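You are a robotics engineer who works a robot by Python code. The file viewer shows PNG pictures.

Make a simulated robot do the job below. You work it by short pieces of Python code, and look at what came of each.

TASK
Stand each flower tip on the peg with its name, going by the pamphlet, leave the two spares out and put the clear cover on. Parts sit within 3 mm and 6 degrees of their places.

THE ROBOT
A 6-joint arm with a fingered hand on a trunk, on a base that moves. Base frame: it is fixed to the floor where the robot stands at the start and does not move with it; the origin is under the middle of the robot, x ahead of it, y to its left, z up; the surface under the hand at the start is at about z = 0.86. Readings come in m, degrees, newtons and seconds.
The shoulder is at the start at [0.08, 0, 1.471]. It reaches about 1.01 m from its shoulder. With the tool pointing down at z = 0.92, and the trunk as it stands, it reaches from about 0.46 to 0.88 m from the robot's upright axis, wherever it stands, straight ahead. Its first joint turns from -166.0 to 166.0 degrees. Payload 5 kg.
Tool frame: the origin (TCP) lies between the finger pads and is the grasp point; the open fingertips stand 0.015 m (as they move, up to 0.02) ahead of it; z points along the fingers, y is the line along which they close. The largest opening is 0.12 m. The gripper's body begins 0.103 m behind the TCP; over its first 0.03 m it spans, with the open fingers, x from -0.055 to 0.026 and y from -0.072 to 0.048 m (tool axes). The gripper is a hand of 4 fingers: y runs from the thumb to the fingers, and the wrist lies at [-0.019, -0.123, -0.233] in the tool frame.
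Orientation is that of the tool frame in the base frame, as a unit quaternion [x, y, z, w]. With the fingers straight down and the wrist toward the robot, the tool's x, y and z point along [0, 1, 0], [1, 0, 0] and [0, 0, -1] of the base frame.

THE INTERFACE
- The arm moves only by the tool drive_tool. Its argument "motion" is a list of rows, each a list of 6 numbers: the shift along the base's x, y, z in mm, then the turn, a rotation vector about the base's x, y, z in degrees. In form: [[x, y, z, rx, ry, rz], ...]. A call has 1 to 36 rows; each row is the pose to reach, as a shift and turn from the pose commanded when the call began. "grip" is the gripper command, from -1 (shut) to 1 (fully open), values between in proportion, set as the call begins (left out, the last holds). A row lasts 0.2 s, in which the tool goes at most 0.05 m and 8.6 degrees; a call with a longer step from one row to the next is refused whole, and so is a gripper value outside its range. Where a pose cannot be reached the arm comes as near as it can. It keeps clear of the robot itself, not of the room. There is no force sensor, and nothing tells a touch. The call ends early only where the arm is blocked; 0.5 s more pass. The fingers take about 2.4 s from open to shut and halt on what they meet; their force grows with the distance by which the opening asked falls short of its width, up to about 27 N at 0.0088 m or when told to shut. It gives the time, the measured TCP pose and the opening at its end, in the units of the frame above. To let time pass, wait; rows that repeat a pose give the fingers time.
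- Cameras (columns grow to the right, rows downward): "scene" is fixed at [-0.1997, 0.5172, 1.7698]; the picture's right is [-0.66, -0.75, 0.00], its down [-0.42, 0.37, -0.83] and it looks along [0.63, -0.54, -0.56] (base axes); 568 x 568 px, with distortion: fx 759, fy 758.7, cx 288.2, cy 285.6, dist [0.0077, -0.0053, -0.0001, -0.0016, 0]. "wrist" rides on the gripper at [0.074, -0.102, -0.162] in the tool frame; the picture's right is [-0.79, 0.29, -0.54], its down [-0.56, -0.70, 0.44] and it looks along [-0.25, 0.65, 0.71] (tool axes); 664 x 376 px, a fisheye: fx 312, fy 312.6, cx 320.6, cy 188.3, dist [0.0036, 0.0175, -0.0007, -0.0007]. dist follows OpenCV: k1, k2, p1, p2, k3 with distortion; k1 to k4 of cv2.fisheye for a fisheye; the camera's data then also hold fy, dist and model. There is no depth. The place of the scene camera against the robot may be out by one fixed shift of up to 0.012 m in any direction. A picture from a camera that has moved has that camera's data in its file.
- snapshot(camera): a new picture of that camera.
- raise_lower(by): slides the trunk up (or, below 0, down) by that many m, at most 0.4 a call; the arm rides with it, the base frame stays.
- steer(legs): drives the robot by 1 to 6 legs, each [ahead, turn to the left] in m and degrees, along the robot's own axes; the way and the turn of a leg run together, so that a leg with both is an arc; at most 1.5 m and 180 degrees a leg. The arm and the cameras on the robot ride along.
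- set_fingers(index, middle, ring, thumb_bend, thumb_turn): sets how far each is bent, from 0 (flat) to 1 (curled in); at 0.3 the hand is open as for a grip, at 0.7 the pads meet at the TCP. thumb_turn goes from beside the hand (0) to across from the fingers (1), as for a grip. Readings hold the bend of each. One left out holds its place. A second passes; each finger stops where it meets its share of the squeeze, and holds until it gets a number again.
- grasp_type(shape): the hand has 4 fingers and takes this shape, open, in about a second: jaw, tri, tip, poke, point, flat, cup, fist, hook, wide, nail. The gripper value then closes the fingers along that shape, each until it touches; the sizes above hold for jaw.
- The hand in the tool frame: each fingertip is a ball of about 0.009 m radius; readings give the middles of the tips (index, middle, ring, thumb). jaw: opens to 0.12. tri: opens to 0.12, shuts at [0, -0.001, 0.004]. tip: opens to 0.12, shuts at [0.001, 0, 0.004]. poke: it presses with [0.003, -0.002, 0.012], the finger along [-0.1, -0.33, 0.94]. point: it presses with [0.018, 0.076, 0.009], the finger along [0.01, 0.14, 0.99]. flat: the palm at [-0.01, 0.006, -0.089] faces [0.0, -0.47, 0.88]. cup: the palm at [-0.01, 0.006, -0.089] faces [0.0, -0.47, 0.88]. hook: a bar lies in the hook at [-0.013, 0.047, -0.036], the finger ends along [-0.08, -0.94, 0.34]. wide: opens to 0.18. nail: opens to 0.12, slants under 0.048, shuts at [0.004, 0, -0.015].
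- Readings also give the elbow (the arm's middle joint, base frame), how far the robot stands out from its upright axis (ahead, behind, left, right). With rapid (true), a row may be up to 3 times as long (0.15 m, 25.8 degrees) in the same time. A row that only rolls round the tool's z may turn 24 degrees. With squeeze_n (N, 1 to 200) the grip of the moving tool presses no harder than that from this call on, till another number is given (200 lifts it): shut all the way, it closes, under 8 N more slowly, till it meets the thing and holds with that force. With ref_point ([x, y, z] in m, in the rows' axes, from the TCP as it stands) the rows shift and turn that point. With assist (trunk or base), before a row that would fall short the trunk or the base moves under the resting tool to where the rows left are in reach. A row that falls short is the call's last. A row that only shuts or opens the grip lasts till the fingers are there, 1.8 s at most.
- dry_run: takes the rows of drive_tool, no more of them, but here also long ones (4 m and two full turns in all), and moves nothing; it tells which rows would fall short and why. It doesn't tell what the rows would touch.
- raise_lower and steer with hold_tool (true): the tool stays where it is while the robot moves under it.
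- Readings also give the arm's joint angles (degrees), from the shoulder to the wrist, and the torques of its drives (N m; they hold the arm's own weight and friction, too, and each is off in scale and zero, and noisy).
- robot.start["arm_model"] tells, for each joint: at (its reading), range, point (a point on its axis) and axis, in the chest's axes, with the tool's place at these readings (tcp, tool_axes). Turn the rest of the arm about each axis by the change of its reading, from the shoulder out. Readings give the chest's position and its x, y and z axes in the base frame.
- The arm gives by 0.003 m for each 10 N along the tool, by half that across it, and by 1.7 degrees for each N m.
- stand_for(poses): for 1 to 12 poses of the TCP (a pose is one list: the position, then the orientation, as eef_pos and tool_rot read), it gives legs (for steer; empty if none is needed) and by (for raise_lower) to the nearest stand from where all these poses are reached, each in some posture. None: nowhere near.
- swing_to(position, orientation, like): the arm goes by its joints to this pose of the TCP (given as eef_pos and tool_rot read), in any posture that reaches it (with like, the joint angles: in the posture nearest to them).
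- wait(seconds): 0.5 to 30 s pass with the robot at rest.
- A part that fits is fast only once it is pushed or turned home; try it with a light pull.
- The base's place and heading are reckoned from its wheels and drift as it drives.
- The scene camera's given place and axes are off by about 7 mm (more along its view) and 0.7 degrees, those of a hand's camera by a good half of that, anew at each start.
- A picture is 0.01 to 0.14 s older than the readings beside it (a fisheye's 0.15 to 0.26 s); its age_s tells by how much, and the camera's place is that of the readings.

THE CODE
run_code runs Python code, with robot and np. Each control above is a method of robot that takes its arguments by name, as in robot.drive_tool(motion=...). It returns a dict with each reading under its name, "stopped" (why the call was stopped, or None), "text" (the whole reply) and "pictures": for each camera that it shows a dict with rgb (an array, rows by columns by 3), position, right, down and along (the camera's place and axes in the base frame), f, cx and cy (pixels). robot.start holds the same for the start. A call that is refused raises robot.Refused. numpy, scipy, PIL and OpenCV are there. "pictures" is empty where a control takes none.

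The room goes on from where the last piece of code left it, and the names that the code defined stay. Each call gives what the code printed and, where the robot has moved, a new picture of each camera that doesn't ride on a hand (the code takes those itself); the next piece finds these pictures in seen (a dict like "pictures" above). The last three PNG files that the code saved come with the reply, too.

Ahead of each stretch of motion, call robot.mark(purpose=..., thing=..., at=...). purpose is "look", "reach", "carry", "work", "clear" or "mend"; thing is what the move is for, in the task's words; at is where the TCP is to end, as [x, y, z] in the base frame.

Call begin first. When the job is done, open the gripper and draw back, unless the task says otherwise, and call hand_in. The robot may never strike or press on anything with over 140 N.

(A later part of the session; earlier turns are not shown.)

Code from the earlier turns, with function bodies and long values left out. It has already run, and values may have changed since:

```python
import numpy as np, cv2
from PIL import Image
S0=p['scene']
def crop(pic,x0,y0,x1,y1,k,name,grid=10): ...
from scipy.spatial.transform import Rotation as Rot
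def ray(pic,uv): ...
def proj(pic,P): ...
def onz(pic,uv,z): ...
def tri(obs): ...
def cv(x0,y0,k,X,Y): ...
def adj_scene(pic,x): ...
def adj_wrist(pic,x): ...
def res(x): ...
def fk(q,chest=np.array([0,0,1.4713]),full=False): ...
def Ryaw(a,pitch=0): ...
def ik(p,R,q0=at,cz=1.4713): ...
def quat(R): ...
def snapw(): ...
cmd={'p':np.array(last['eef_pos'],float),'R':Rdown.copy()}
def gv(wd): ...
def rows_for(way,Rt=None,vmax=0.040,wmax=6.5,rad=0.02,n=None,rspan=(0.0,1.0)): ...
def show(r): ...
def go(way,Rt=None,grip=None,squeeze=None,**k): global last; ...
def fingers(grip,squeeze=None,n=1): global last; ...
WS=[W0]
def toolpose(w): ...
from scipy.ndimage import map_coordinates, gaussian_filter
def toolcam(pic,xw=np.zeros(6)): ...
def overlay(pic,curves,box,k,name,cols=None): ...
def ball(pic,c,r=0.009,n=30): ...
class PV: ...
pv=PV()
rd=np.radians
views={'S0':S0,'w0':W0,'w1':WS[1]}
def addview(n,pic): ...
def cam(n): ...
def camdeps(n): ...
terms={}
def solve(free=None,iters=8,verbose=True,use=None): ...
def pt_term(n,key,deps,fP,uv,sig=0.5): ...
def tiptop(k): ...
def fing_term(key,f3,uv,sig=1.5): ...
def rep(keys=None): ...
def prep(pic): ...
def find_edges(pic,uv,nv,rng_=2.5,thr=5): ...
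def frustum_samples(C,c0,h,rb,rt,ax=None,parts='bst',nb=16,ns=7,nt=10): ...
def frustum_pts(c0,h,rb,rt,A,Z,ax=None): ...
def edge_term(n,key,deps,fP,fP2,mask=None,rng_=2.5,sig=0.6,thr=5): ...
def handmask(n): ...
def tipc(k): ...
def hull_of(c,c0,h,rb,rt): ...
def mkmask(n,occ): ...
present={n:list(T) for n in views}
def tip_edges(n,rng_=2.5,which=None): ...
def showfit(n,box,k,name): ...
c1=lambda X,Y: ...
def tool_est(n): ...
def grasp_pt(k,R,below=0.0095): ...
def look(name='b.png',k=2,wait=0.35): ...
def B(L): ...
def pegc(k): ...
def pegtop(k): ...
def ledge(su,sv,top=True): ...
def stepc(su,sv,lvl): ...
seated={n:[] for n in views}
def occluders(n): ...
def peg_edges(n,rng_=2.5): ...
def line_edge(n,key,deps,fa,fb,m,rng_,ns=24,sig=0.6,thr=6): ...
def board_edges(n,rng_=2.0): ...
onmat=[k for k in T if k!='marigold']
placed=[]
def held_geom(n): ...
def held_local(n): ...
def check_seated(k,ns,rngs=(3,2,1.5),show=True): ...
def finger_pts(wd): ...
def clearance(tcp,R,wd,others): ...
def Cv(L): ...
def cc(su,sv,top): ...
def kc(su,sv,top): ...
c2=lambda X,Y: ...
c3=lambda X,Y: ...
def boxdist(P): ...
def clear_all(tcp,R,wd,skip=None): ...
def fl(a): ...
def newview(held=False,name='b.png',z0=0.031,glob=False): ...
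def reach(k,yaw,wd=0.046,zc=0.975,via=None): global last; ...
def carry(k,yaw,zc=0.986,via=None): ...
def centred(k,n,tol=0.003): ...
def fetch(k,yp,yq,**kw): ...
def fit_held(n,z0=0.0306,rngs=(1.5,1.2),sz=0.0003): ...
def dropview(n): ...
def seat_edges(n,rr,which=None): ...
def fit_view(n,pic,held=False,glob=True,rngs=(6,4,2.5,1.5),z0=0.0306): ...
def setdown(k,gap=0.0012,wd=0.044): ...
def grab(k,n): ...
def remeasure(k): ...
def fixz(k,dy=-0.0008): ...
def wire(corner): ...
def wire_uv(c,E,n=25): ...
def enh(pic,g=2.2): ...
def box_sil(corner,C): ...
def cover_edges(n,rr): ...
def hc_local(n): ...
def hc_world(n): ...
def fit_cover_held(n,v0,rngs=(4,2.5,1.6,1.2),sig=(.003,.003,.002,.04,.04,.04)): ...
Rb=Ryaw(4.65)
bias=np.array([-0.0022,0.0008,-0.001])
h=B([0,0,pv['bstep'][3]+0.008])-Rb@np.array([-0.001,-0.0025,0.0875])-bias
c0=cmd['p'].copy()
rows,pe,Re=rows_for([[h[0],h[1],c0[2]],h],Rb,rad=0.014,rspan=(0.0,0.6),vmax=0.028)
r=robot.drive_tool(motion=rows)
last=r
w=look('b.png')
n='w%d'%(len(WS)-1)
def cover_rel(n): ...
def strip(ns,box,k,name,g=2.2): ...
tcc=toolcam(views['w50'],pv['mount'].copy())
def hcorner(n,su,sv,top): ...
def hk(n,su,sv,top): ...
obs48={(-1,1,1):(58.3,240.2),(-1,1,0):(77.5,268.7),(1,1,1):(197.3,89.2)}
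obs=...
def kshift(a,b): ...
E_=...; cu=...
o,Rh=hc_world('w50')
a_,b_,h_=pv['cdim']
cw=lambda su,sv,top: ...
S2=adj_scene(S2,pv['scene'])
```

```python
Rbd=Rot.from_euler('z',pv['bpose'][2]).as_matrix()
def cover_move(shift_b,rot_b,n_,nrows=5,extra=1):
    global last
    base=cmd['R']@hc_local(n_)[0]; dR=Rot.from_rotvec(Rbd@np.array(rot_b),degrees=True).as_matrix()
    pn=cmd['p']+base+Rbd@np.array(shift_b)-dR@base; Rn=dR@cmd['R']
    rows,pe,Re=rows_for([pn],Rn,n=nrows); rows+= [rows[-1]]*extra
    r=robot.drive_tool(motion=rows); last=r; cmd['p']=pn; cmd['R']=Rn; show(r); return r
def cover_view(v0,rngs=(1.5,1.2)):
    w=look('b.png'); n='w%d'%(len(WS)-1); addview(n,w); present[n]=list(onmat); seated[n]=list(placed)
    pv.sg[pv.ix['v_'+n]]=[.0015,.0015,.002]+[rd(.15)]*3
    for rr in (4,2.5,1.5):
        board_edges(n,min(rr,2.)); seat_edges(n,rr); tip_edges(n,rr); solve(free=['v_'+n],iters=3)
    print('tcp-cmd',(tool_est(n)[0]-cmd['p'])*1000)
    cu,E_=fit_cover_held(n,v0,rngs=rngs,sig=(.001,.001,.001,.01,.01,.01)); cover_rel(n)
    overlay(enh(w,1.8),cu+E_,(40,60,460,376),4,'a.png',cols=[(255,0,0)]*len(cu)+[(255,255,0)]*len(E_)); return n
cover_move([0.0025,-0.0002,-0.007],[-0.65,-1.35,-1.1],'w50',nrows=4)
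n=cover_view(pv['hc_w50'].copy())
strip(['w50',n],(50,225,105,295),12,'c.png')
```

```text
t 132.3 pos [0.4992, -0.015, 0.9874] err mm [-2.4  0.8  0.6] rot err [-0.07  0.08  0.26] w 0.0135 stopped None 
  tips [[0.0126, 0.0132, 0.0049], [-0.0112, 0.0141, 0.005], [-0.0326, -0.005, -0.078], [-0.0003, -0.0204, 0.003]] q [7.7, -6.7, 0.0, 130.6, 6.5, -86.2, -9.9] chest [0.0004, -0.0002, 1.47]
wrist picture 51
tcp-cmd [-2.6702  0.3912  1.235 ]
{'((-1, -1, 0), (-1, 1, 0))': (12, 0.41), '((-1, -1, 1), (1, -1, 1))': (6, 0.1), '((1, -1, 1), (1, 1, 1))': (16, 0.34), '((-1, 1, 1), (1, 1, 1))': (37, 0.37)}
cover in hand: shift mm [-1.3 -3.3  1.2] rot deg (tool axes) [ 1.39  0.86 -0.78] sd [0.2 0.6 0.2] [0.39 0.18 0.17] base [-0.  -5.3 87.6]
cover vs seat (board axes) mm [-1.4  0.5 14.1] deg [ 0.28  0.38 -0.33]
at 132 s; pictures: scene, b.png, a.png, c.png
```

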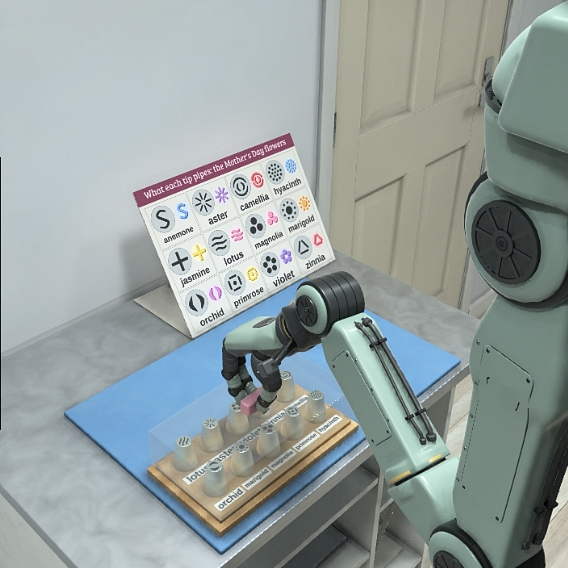

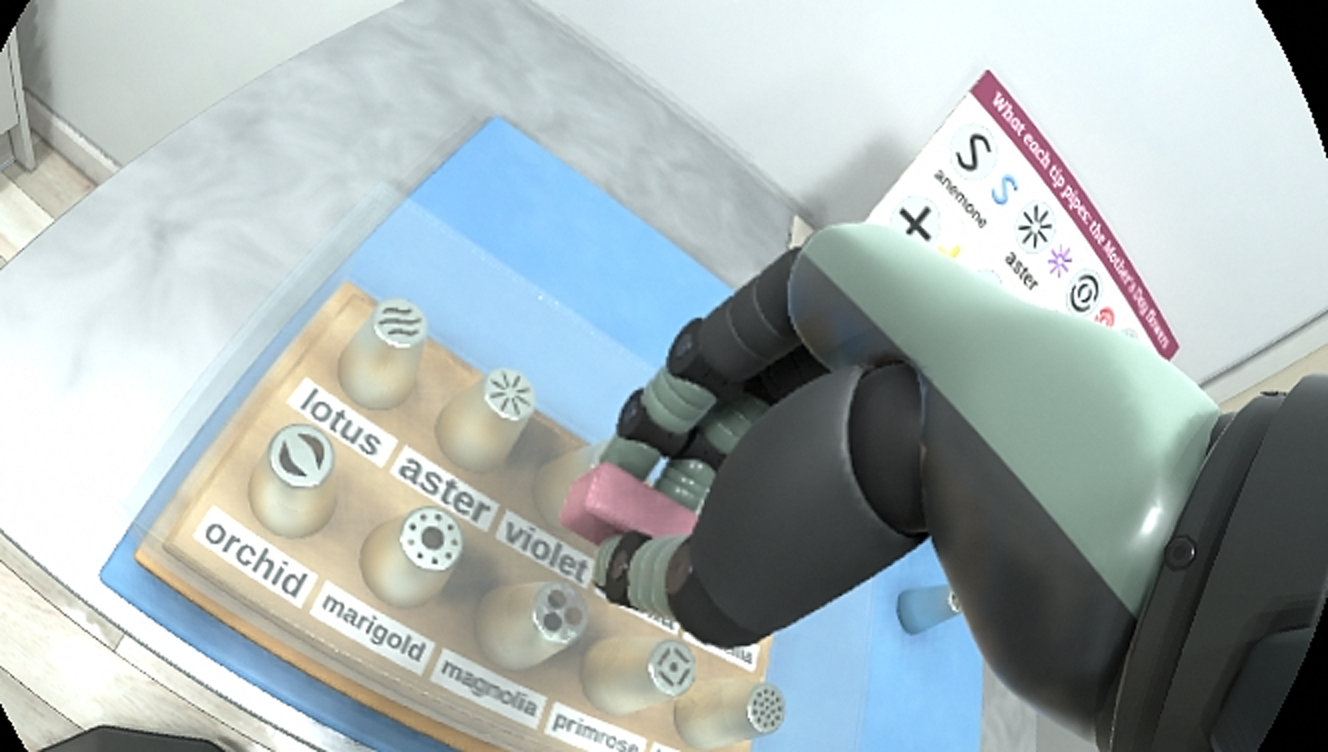

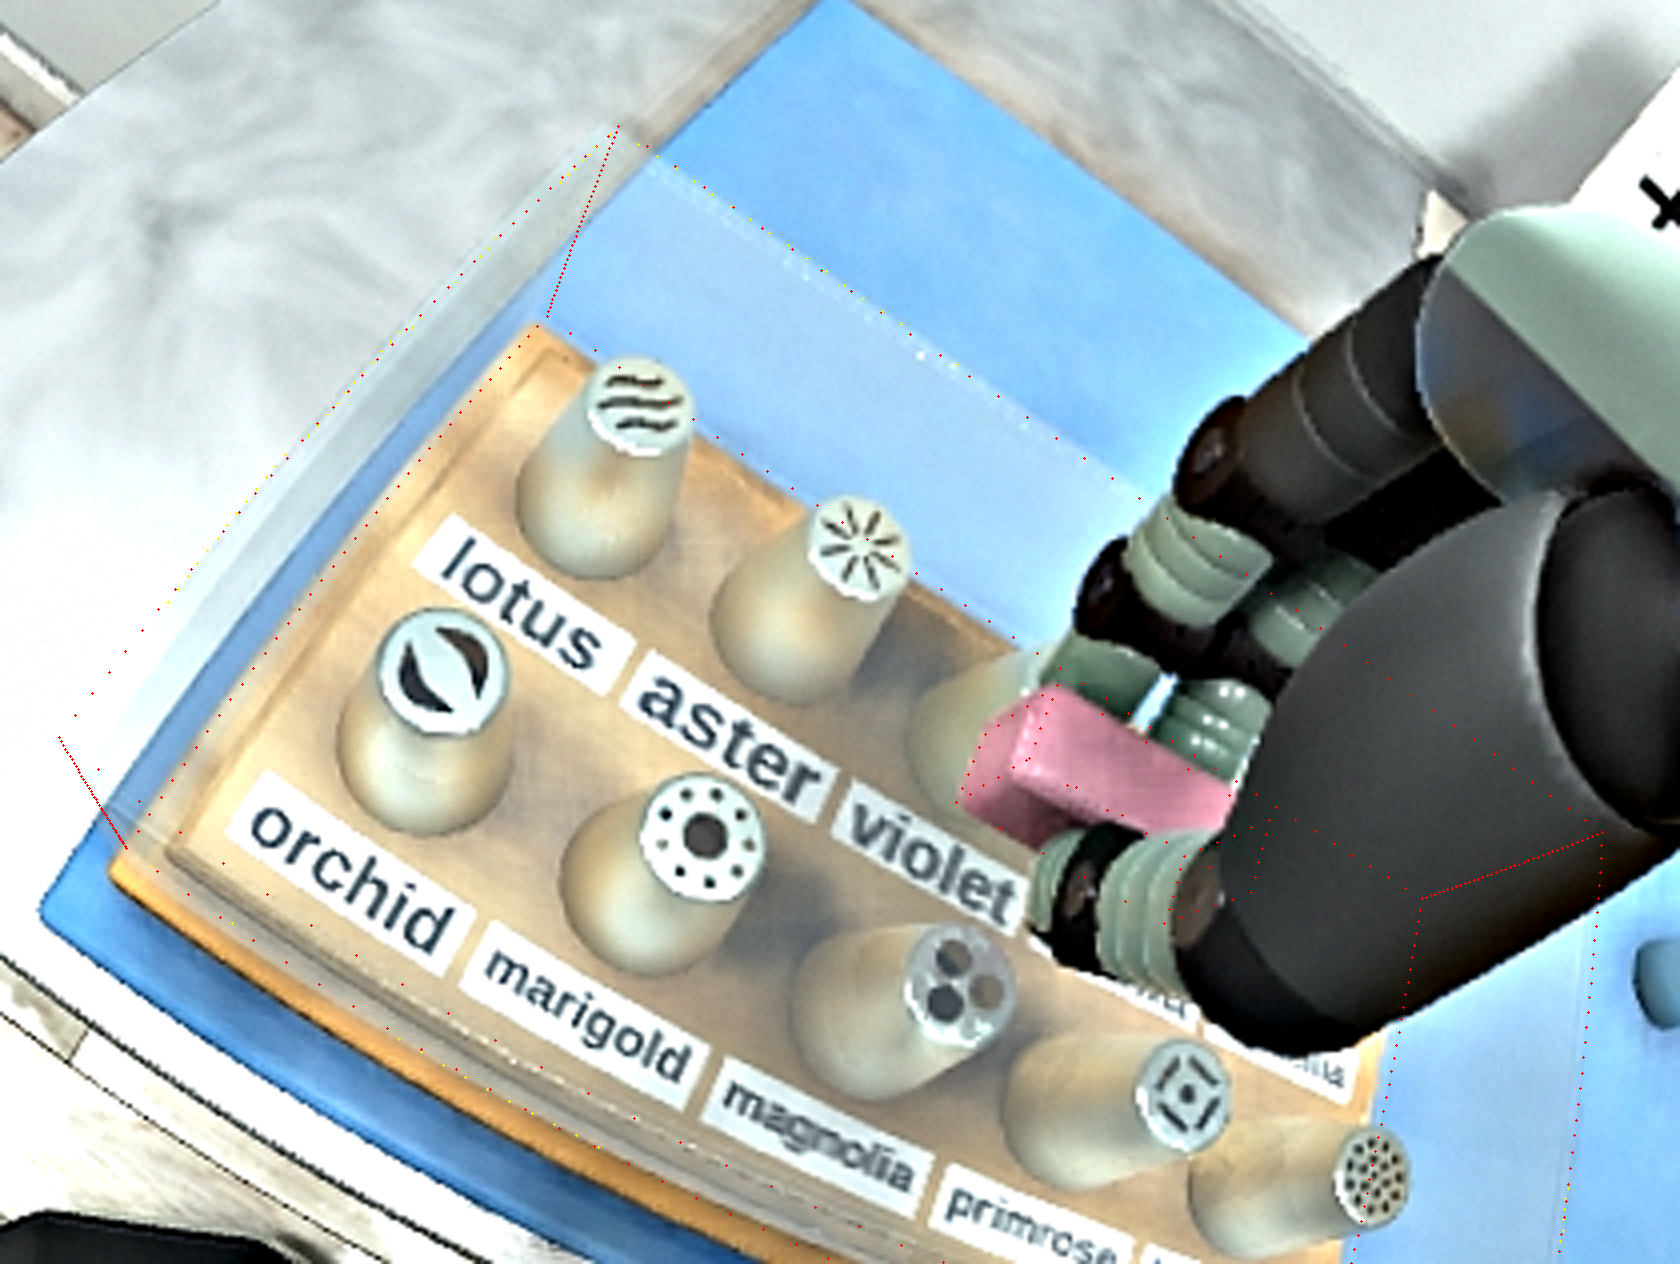

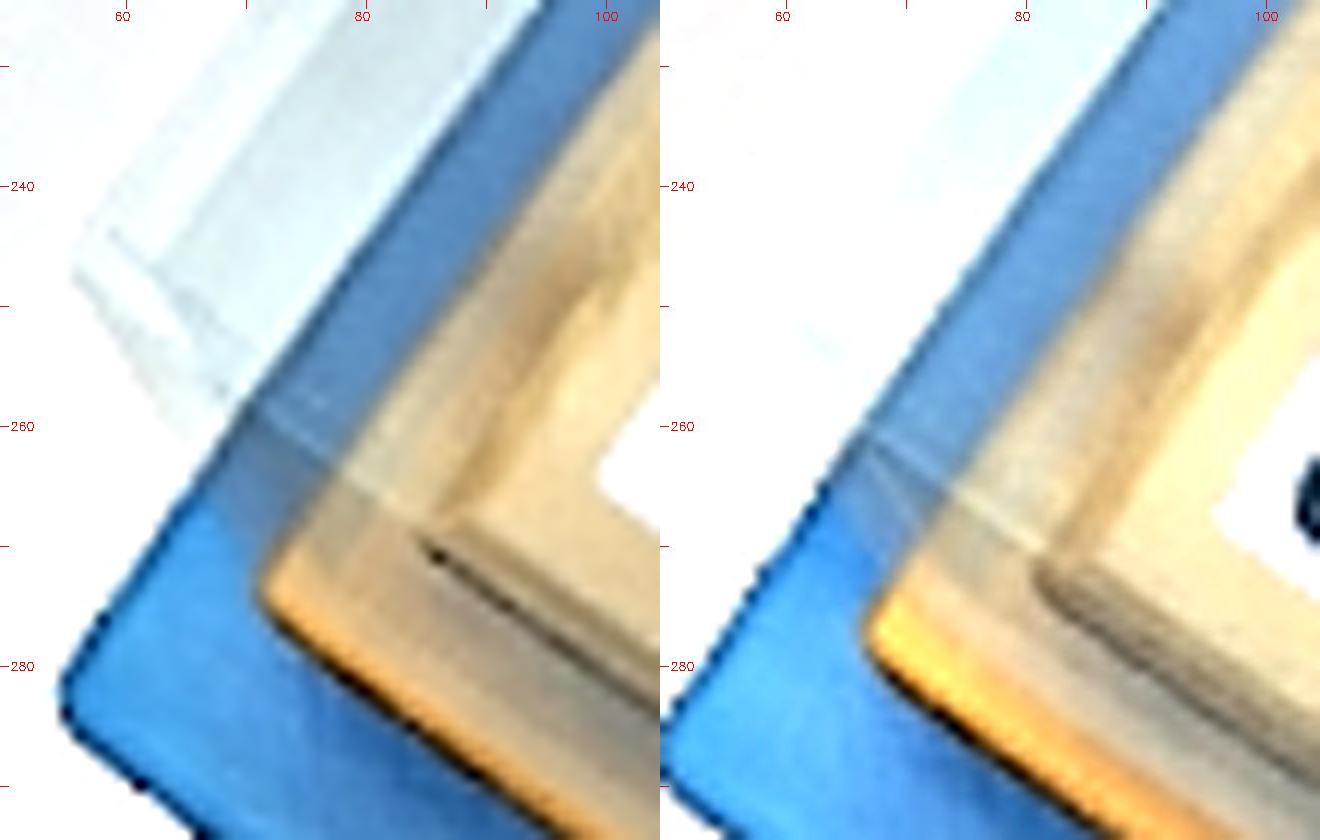

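```python
print(kshift('w48','w51'),kshift('w50','w51'))
def strip2(ns,box,k,name,g=2.5,vert=False):
    x0,y0,x1,y1=box; ims=[]
    for n_ in ns:
        im=views[n_]['rgb'].astype(float); bl=gaussian_filter(im,(4,4,0)); q=np.clip(128+(bl-128)*0.5+(im-bl)*g*1.6,0,255).astype(np.uint8)
        crop(q,x0,y0,x1,y1,k,'tmp_.bmp'); ims.append(np.array(Image.open('tmp_.bmp')))
    Image.fromarray(np.vstack(ims) if vert else np.hstack(ims)).save(name)
strip2(['w49','w50','w51'],(45,215,100,290),10,'a.png',g=3)
strip2(['w49','w50','w51'],(170,80,225,130),10,'b.png',g=3)
strip2(['w49','w50','w51'],(180,310,460,376),6,'c.png',vert=True)
```

```text
[-2.125  1.5  ] [0.    0.125]
at 132 s; pictures: a.png, b.png, c.png
```

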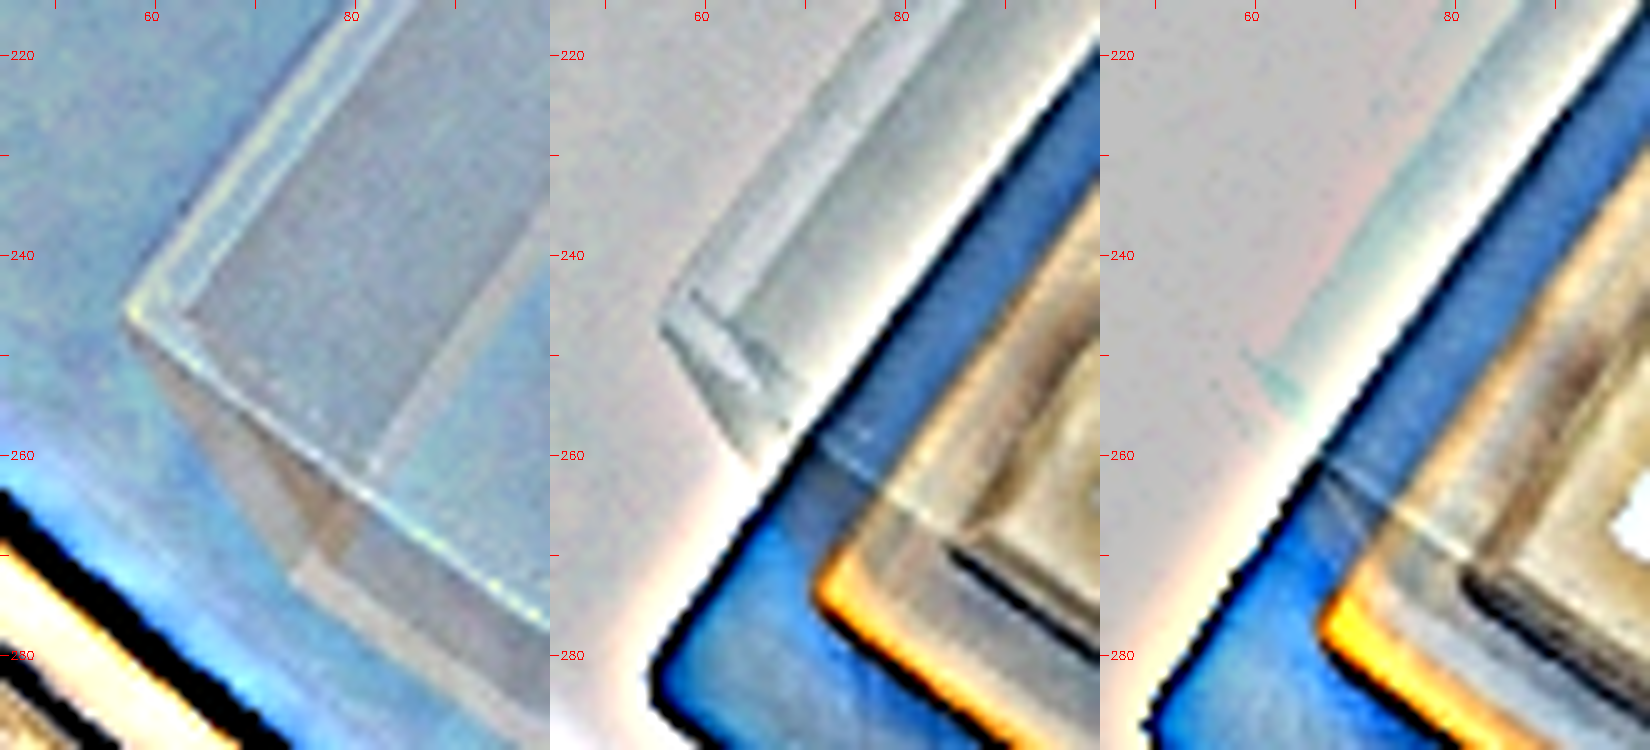

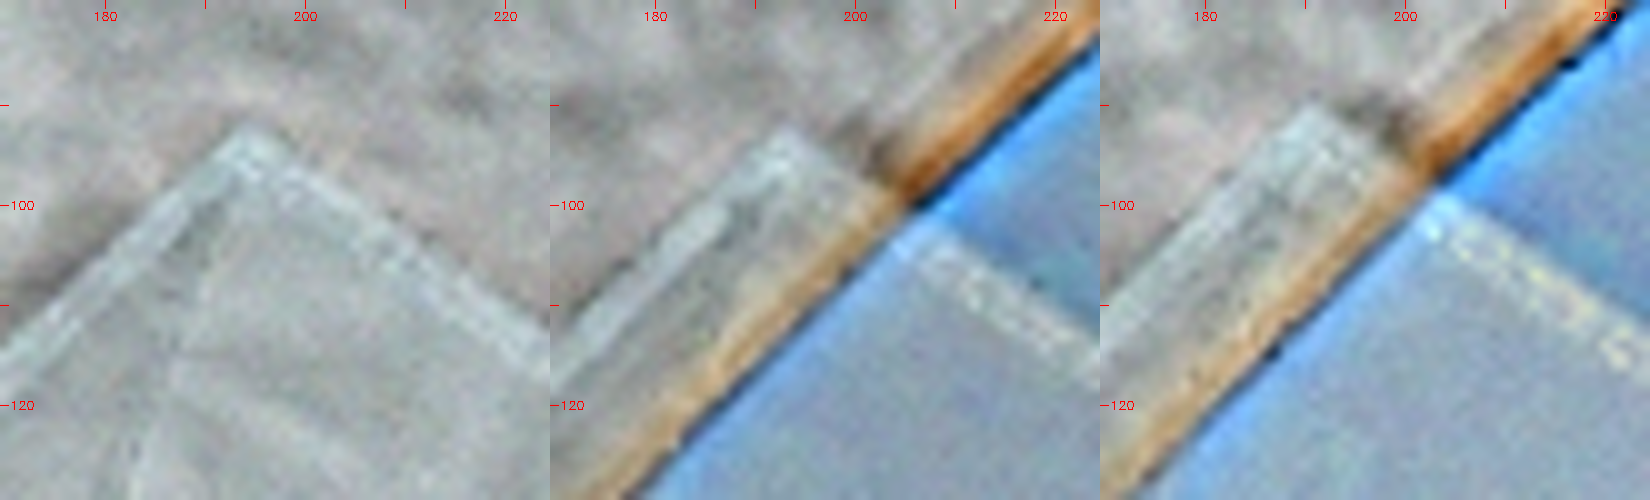

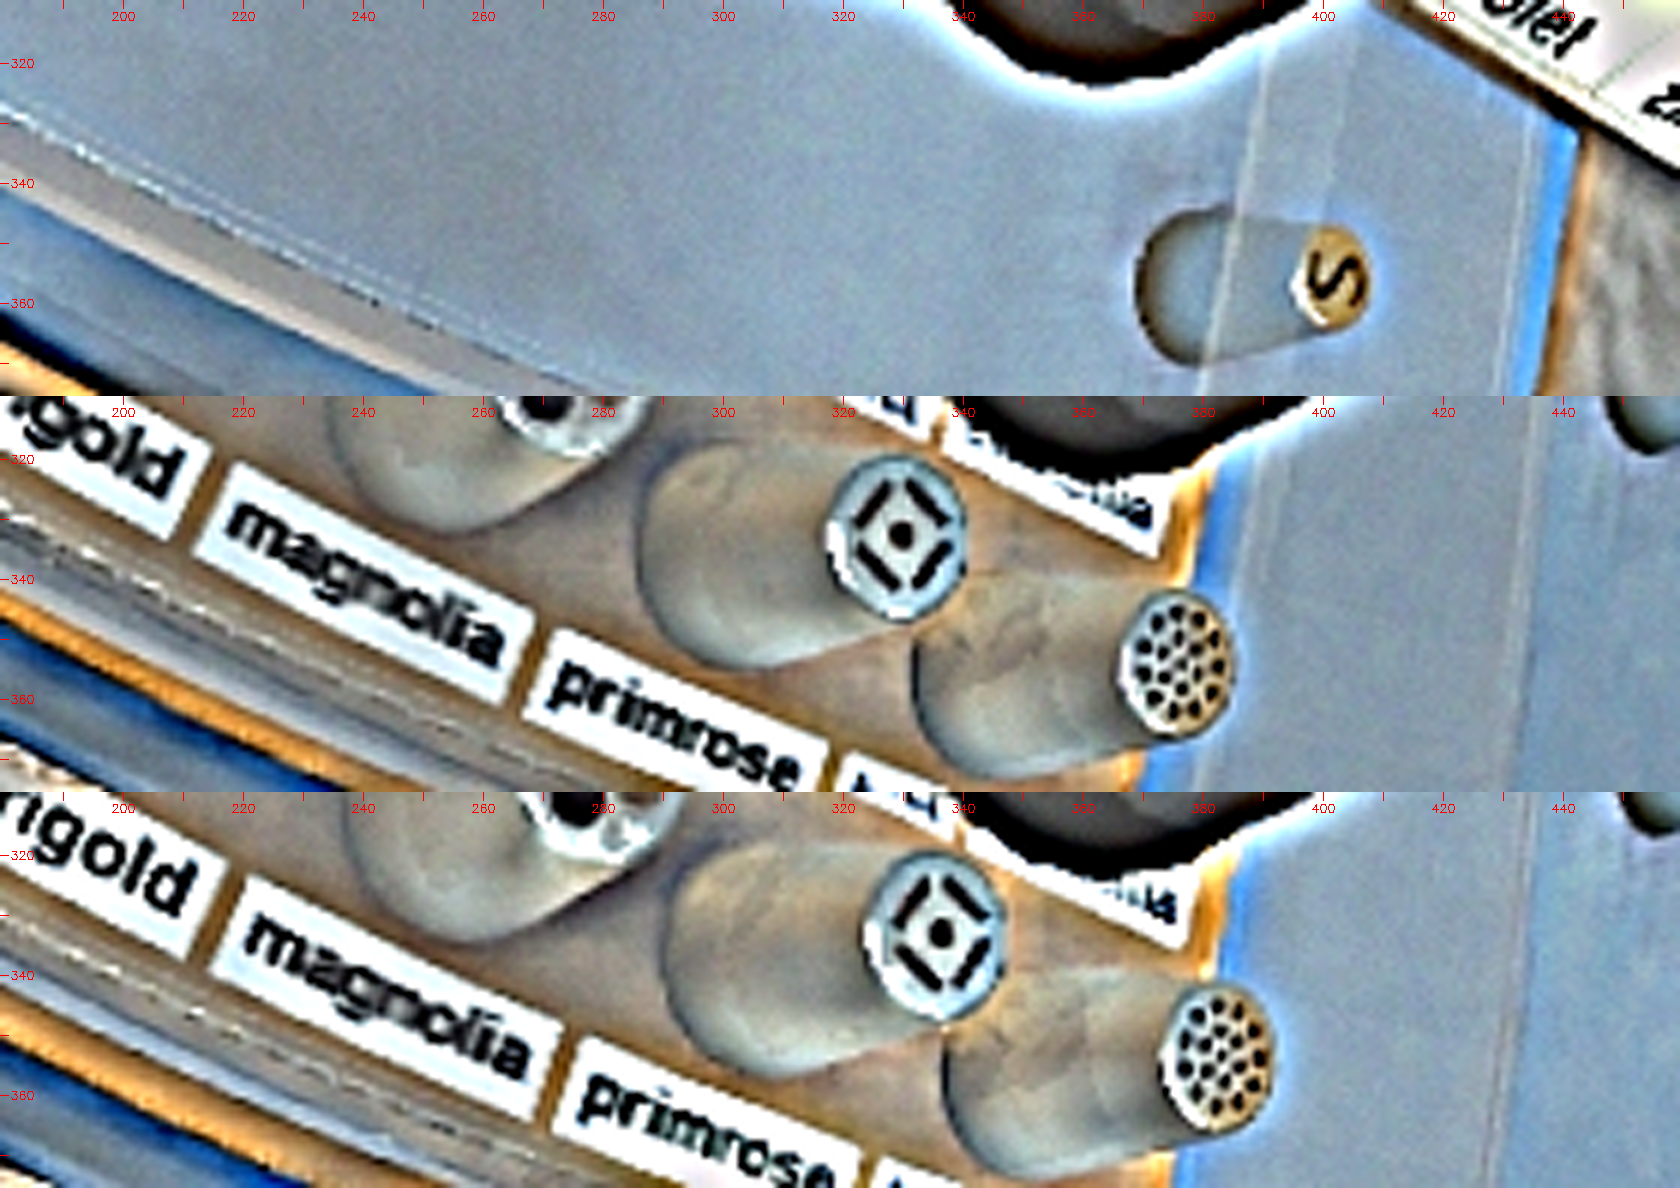

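```python
def avg_snap(camera,N=8):
    ps=[robot.snapshot(camera=camera)['pictures'][camera] for _ in range(N)]
    A=np.array([q['rgb'].astype(float) for q in ps]); print(camera,'noise',A.std(0).mean(),[round(a.mean(),1) for a in A]); q=dict(ps[0]); q['avg']=A.mean(0); q['rgb']=np.clip(A.mean(0),0,255).astype(np.uint8); return q
S3=adj_scene(avg_snap('scene'),pv['scene'])
def diffim(a,b,g=4):
    a=a.astype(float); b=b.astype(float); reg=(slice(440,520),slice(30,100)); b=b*(a[reg].mean((0,1))/b[reg].mean((0,1)))
    return np.clip(128+(a-b)*g,0,255).astype(np.uint8)
D3=dict(S3); D3['rgb']=diffim(S3['avg'],S0['rgb']); D2=dict(S3); D2['rgb']=diffim(S2['rgb'],S0['rgb'])
crop(D3,135,330,375,545,7,'a.png'); crop(D2,135,330,375,545,7,'b.png')
crop(enh(S3,2),135,400,275,545,10,'c.png')
```

```text
scene noise 0.7020393642446494 [np.float64(155.7), np.float64(155.7), np.float64(155.7), np.float64(155.7), np.float64(155.7), np.float64(155.7), np.float64(155.7), np.float64(155.7)]
at 132 s; pictures: a.png, b.png, c.png
```

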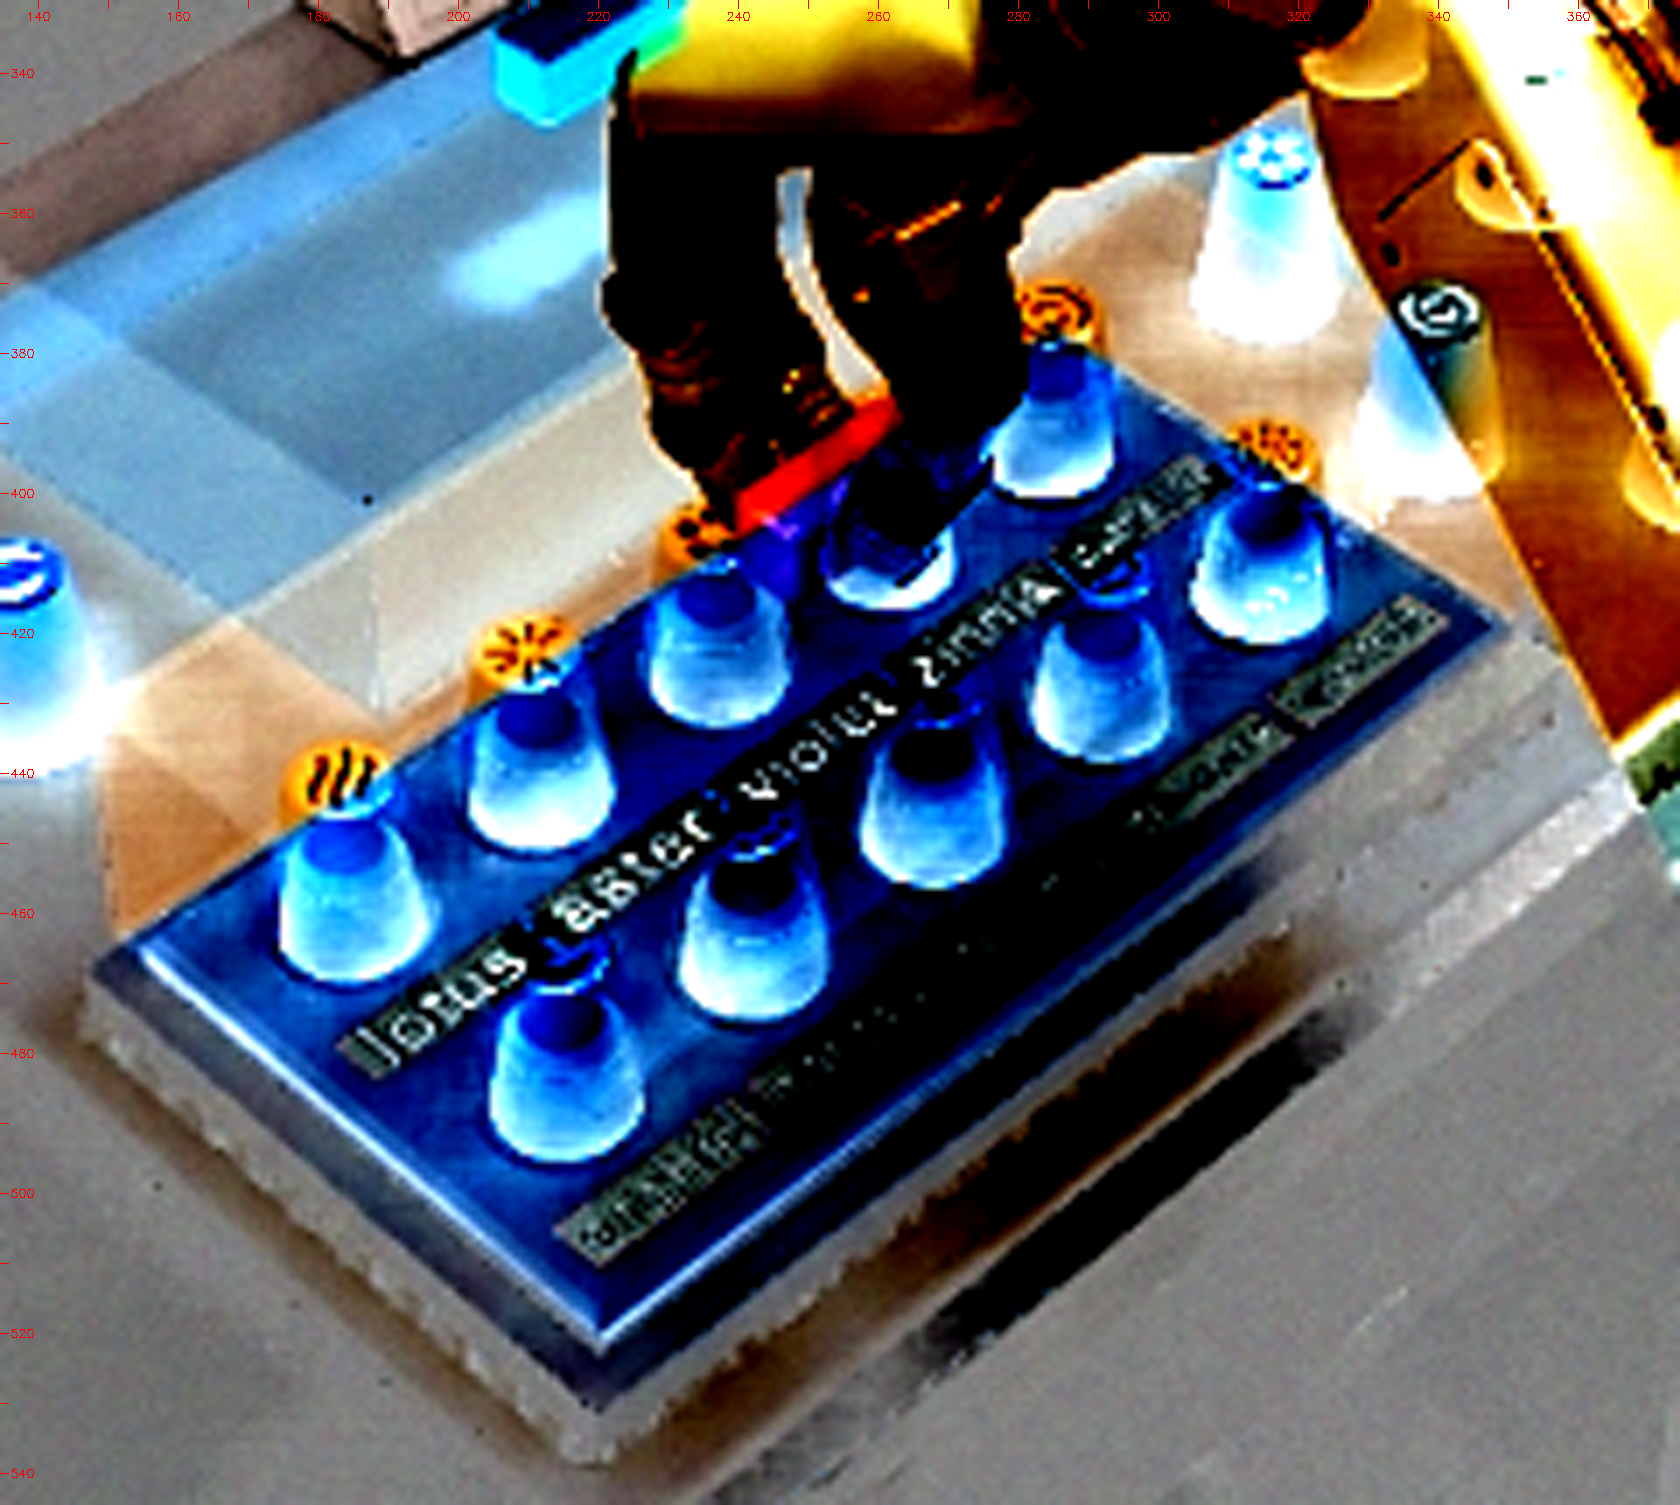

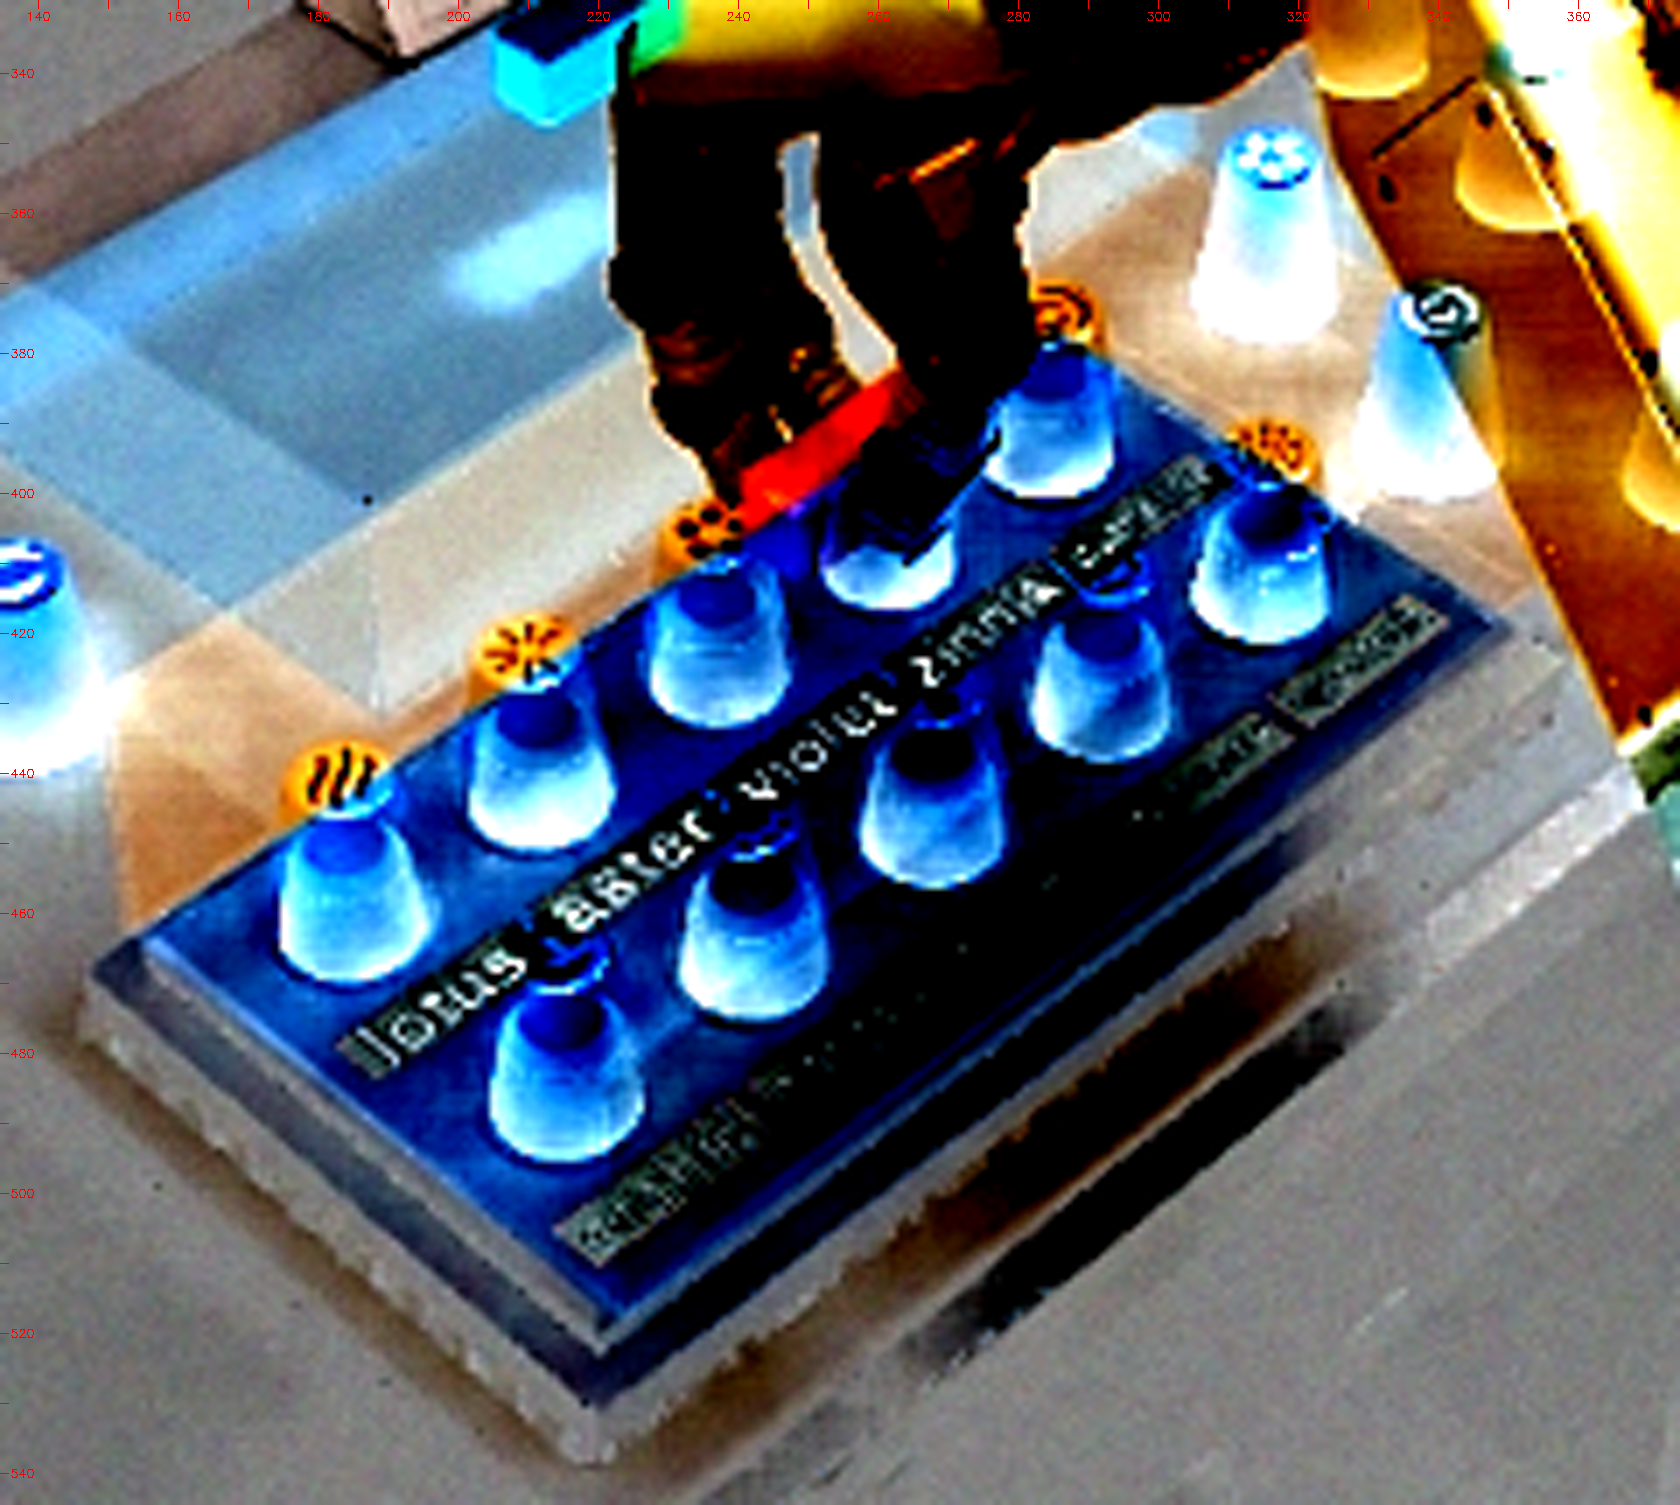

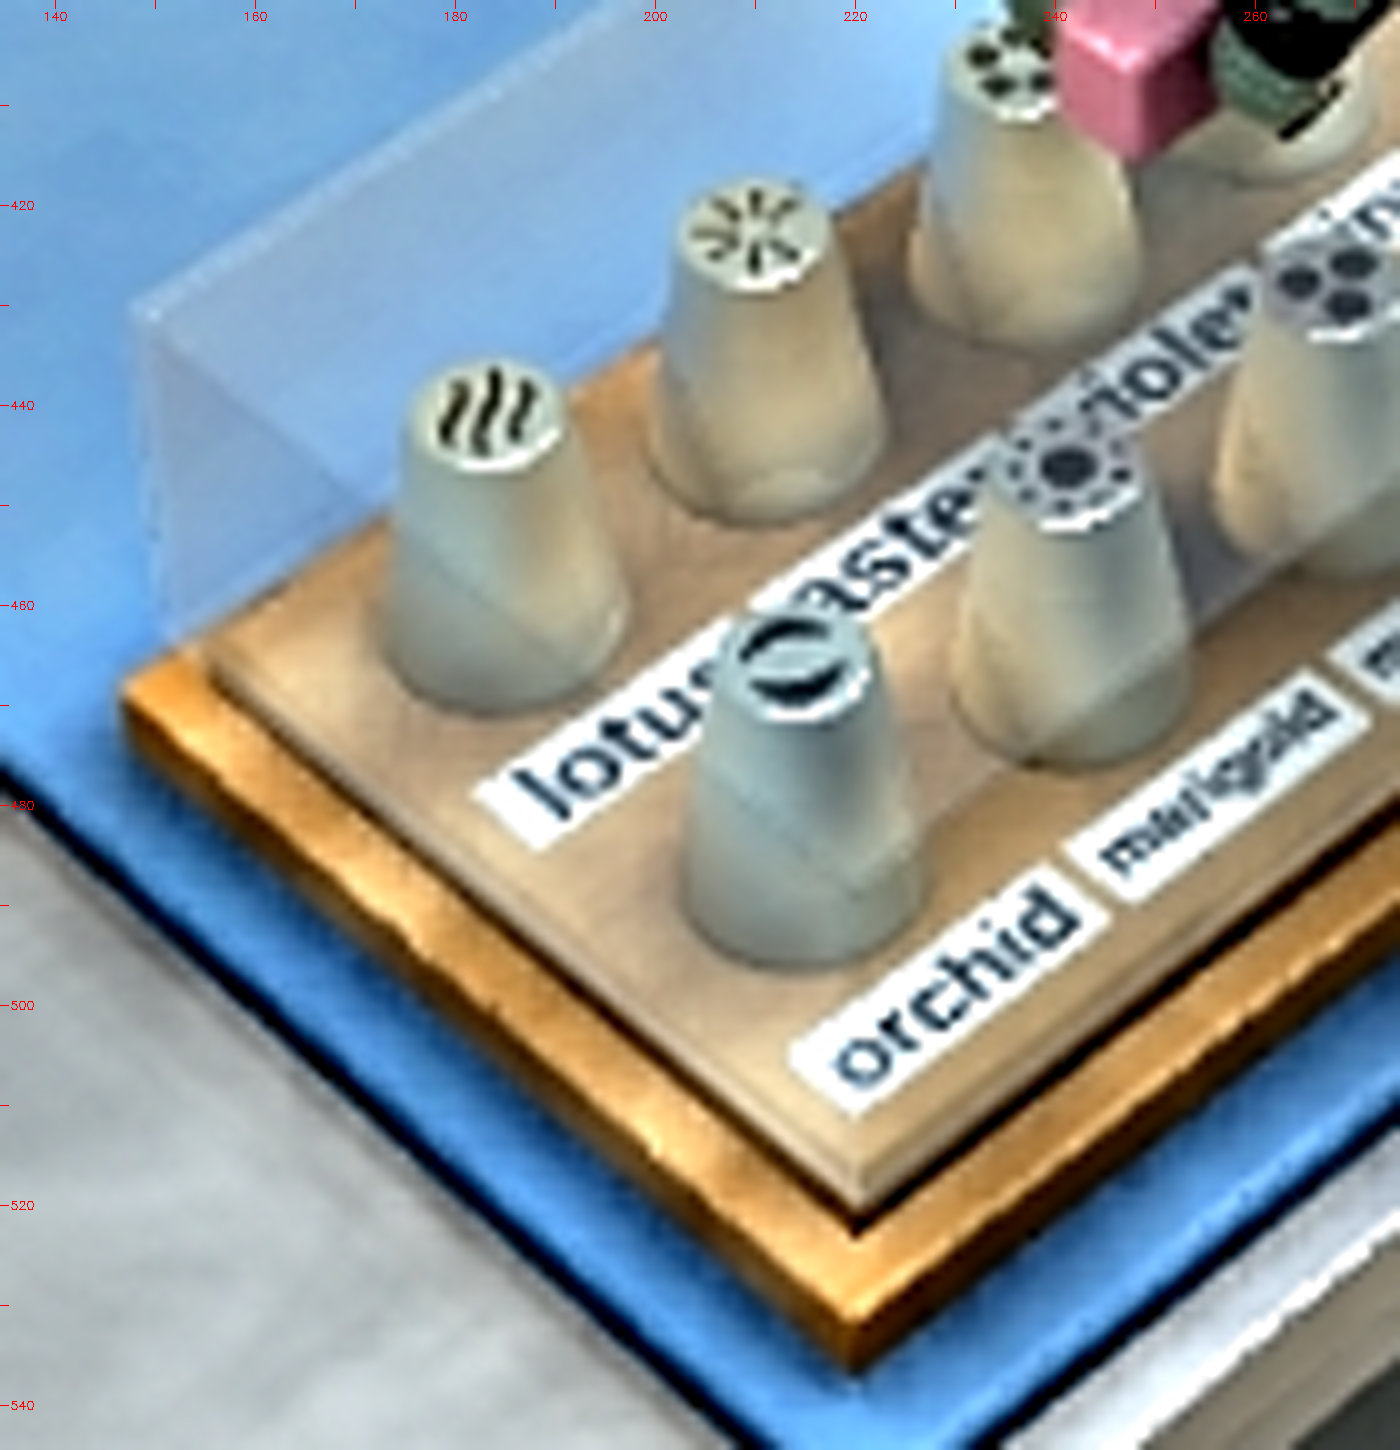

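```python
def cpw(nm,su,sv,top):
    v=pv[nm]; a,b,h=pv['cdim']; Rr=Rbd@Rot.from_rotvec(v[3:6]).as_matrix()
    return B([0,0,pv['bledge'][2]])+Rbd@v[:3]+Rr@np.array([su*a,sv*b,h*top])
def line_res(c,A,Bq,pts):
    uv=proj(c,A+np.linspace(-.05,1.05,200)[:,None]*(Bq-A)); out=[]
    for p_ in pts:
        j=np.argmin(np.linalg.norm(uv[:-1]-p_,axis=1)); t=uv[j+1]-uv[j]; t/=np.linalg.norm(t); out.append((p_-uv[j])@np.array([-t[1],t[0]]))
    return np.array(out)
def joint_cover(nm,Dimg,v0,wn=None,wcorners={},wlines=[],rngs=(2.5,1.5,1.2)):
    pv.add(nm,v0,[.005,.005,.008,.03,.03,.03]); pv.set(nm,v0,mu=True); cor=lambda *c:cpw(nm,*c); Dimg.pop('fl',None)
    if wn:
        cw_=cam(wn)
        terms[('p','jc','w')]=([nm],lambda:np.concatenate([(proj(cw_,cor(*c))-u)/0.7 for c,u in wcorners.items()]+[(line_res(cw_,cor(*a),cor(*b),np.array(pts,float))-off)/0.7 for a,b,pts,off in wlines]))
    for rr in rngs:
        keys=[];E_=[]
        for a,b,t0,t1 in [((-1,-1,0),(-1,1,0),.02,.98),((-1,1,0),(1,1,0),.03,.97),((1,1,0),(1,1,1),.15,.95),((1,1,1),(1,-1,1),.02,.45),((1,-1,1),(-1,-1,1),.15,.6)]:
            tt=np.linspace(t0,t1,40 if a[2]==b[2] else 10)[:,None]; fP=lambda a=a,b=b,tt=tt:cor(*a)*(1-tt)+cor(*b)*tt
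            uv=proj(Dimg,fP()); t=proj(Dimg,fP()+0.002*(cor(*b)-cor(*a)))-uv; t/=np.linalg.norm(t,axis=1)[:,None]; nv=np.c_[-t[:,1],t[:,0]]
            e,ok=find_edges(Dimg,uv,nv,rr,6)
            if ok.sum()>3:
                key=('e','jc',str((a,b))); keys.append(key); E_.append(e[ok]); terms[key]=([nm],lambda fP=fP,ok=ok,e=e,nv=nv:((proj(Dimg,fP()[ok])-e[ok])*nv[ok]).sum(1)/1.0)
        solve(free=[nm],iters=5); rs={k[2]:terms.pop(k)[1]() for k in keys}
    print({k:(len(v),round(float(np.median(v)),2)) for k,v in rs.items()})
    if wn: print('wrist res',(terms.pop(('p','jc','w'))[1]()*0.7).round(1))
    v=pv[nm]; print(nm,'mm',(v[:3]*1000).round(1),'deg',np.degrees(v[3:]).round(2),'sd',(pv.sd[pv.ix[nm]][:3]*1000).round(1),np.degrees(pv.sd[pv.ix[nm]][3:]).round(2))
    for su,sv in((-1,1),(1,1),(-1,-1),(1,-1)): print('  corner',su,sv,(Rbd.T@(cor(su,sv,0)-B([su*pv['cdim'][0],sv*pv['cdim'][1],pv['bledge'][2]]))*1000).round(1))
    return wire_uv(Dimg,wire(cor),25),E_
# offsets of the picked lines, from the well-fitted w49
near49=[(65,253.0),(81,264.0),(95,274.5),(200,337.8),(260,368.5)]; right49=[(434.3,360)]
for nme,a,b,pts in (('near',(-1,1,1),(-1,-1,1),near49),('right',(1,-1,1),(-1,-1,1),right49)):
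    print(nme,line_res(tcc,hcorner('w49',*a),hcorner('w49',*b),np.array(pts,float)))
D3['rgb']=diffim(S3['avg'],S0['rgb'],2); D2['rgb']=diffim(S2['rgb'],S0['rgb'],2)
joint_cover('j50s',D2,[-.003,0,.019,.01,.02,.02])
joint_cover('j51s',D3,[-.001,0,.012,.0,.0,.0])
cu,E_=joint_cover('j51',D3,[-.001,0,.012,.0,.0,.0],'w51',{(1,1,1):np.array([190.6,89.8])},[((-1,1,1),(-1,-1,1),[(66.5,260.5),(80,270.3),(200,339.3),(260,369.3)],0),((1,1,1),(1,-1,1),[(204.5,98.3),(224,113)],0),((1,-1,1),(-1,-1,1),[(433,360)],0)])
overlay(D3,cu+E_,(135,330,375,545),7,'a.png',cols=[(255,0,0)]*len(cu)+[(255,255,0)]*len(E_))
overlay(enh(views['w51'],2),wire_uv(cam('w51'),wire(lambda *c:cpw('j51',*c)),40),(40,60,460,376),4,'b.png')
```

```text
near [ 0.4376 -0.4744 -0.2042 -0.8467  1.4361]
right [-2.7188]
{'((-1, -1, 0), (-1, 1, 0))': (35, 0.01), '((-1, 1, 0), (1, 1, 0))': (39, -0.08), '((1, 1, 0), (1, 1, 1))': (8, 0.19), '((1, 1, 1), (1, -1, 1))': (37, -0.04), '((1, -1, 1), (-1, -1, 1))': (33, -0.12)}
j50s mm [-2.7 -1.8 18.4] deg [ 0.81 -0.43  0.72] sd [1.3 1.1 1.5] [0.23 0.55 0.27]
  corner -1 1 [-4.5 -2.8 19.8]
  corner 1 1 [-4.5 -0.8 21. ]
  corner -1 -1 [-0.8 -2.7 15.7]
  corner 1 -1 [-0.8 -0.8 16.9]
{'((-1, -1, 0), (-1, 1, 0))': (29, -0.02), '((-1, 1, 0), (1, 1, 0))': (40, 0.04), '((1, 1, 0), (1, 1, 1))': (9, -0.45), '((1, 1, 1), (1, -1, 1))': (40, 0.05), '((1, -1, 1), (-1, -1, 1))': (32, -0.15)}
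j51s mm [ 0.1  3.  14.5] deg [ 0.56 -2.32  1.37] sd [1.3 1.  1.5] [0.24 0.55 0.24]
  corner -1 1 [-3.3  1.1 12.6]
  corner 1 1 [-3.5  4.8 19. ]
  corner -1 -1 [3.7 1.2 9.9]
  corner 1 -1 [ 3.6  4.9 16.3]
{'((-1, -1, 0), (-1, 1, 0))': (23, 0.11), '((-1, 1, 0), (1, 1, 0))': (40, 0.12), '((1, 1, 0), (1, 1, 1))': (8, -0.39), '((1, 1, 1), (1, -1, 1))': (40, 0.0), '((1, -1, 1), (-1, -1, 1))': (31, -0.3)}
wrist res [-0.7 -0.2  0.7  0.6 -2.3  0.3 -1.1  0.  -3.3]
j51 mm [ 0.6  2.  13.7] deg [ 0.18 -1.07  0.8 ] sd [0.8 0.4 0.7] [0.15 0.46 0.14]
  corner -1 1 [-1.4  0.9 12.6]
  corner 1 1 [-1.4  3.1 15.6]
  corner -1 -1 [ 2.7  0.9 11.8]
  corner 1 -1 [ 2.6  3.1 14.7]
at 132 s; pictures: a.png, b.png
```

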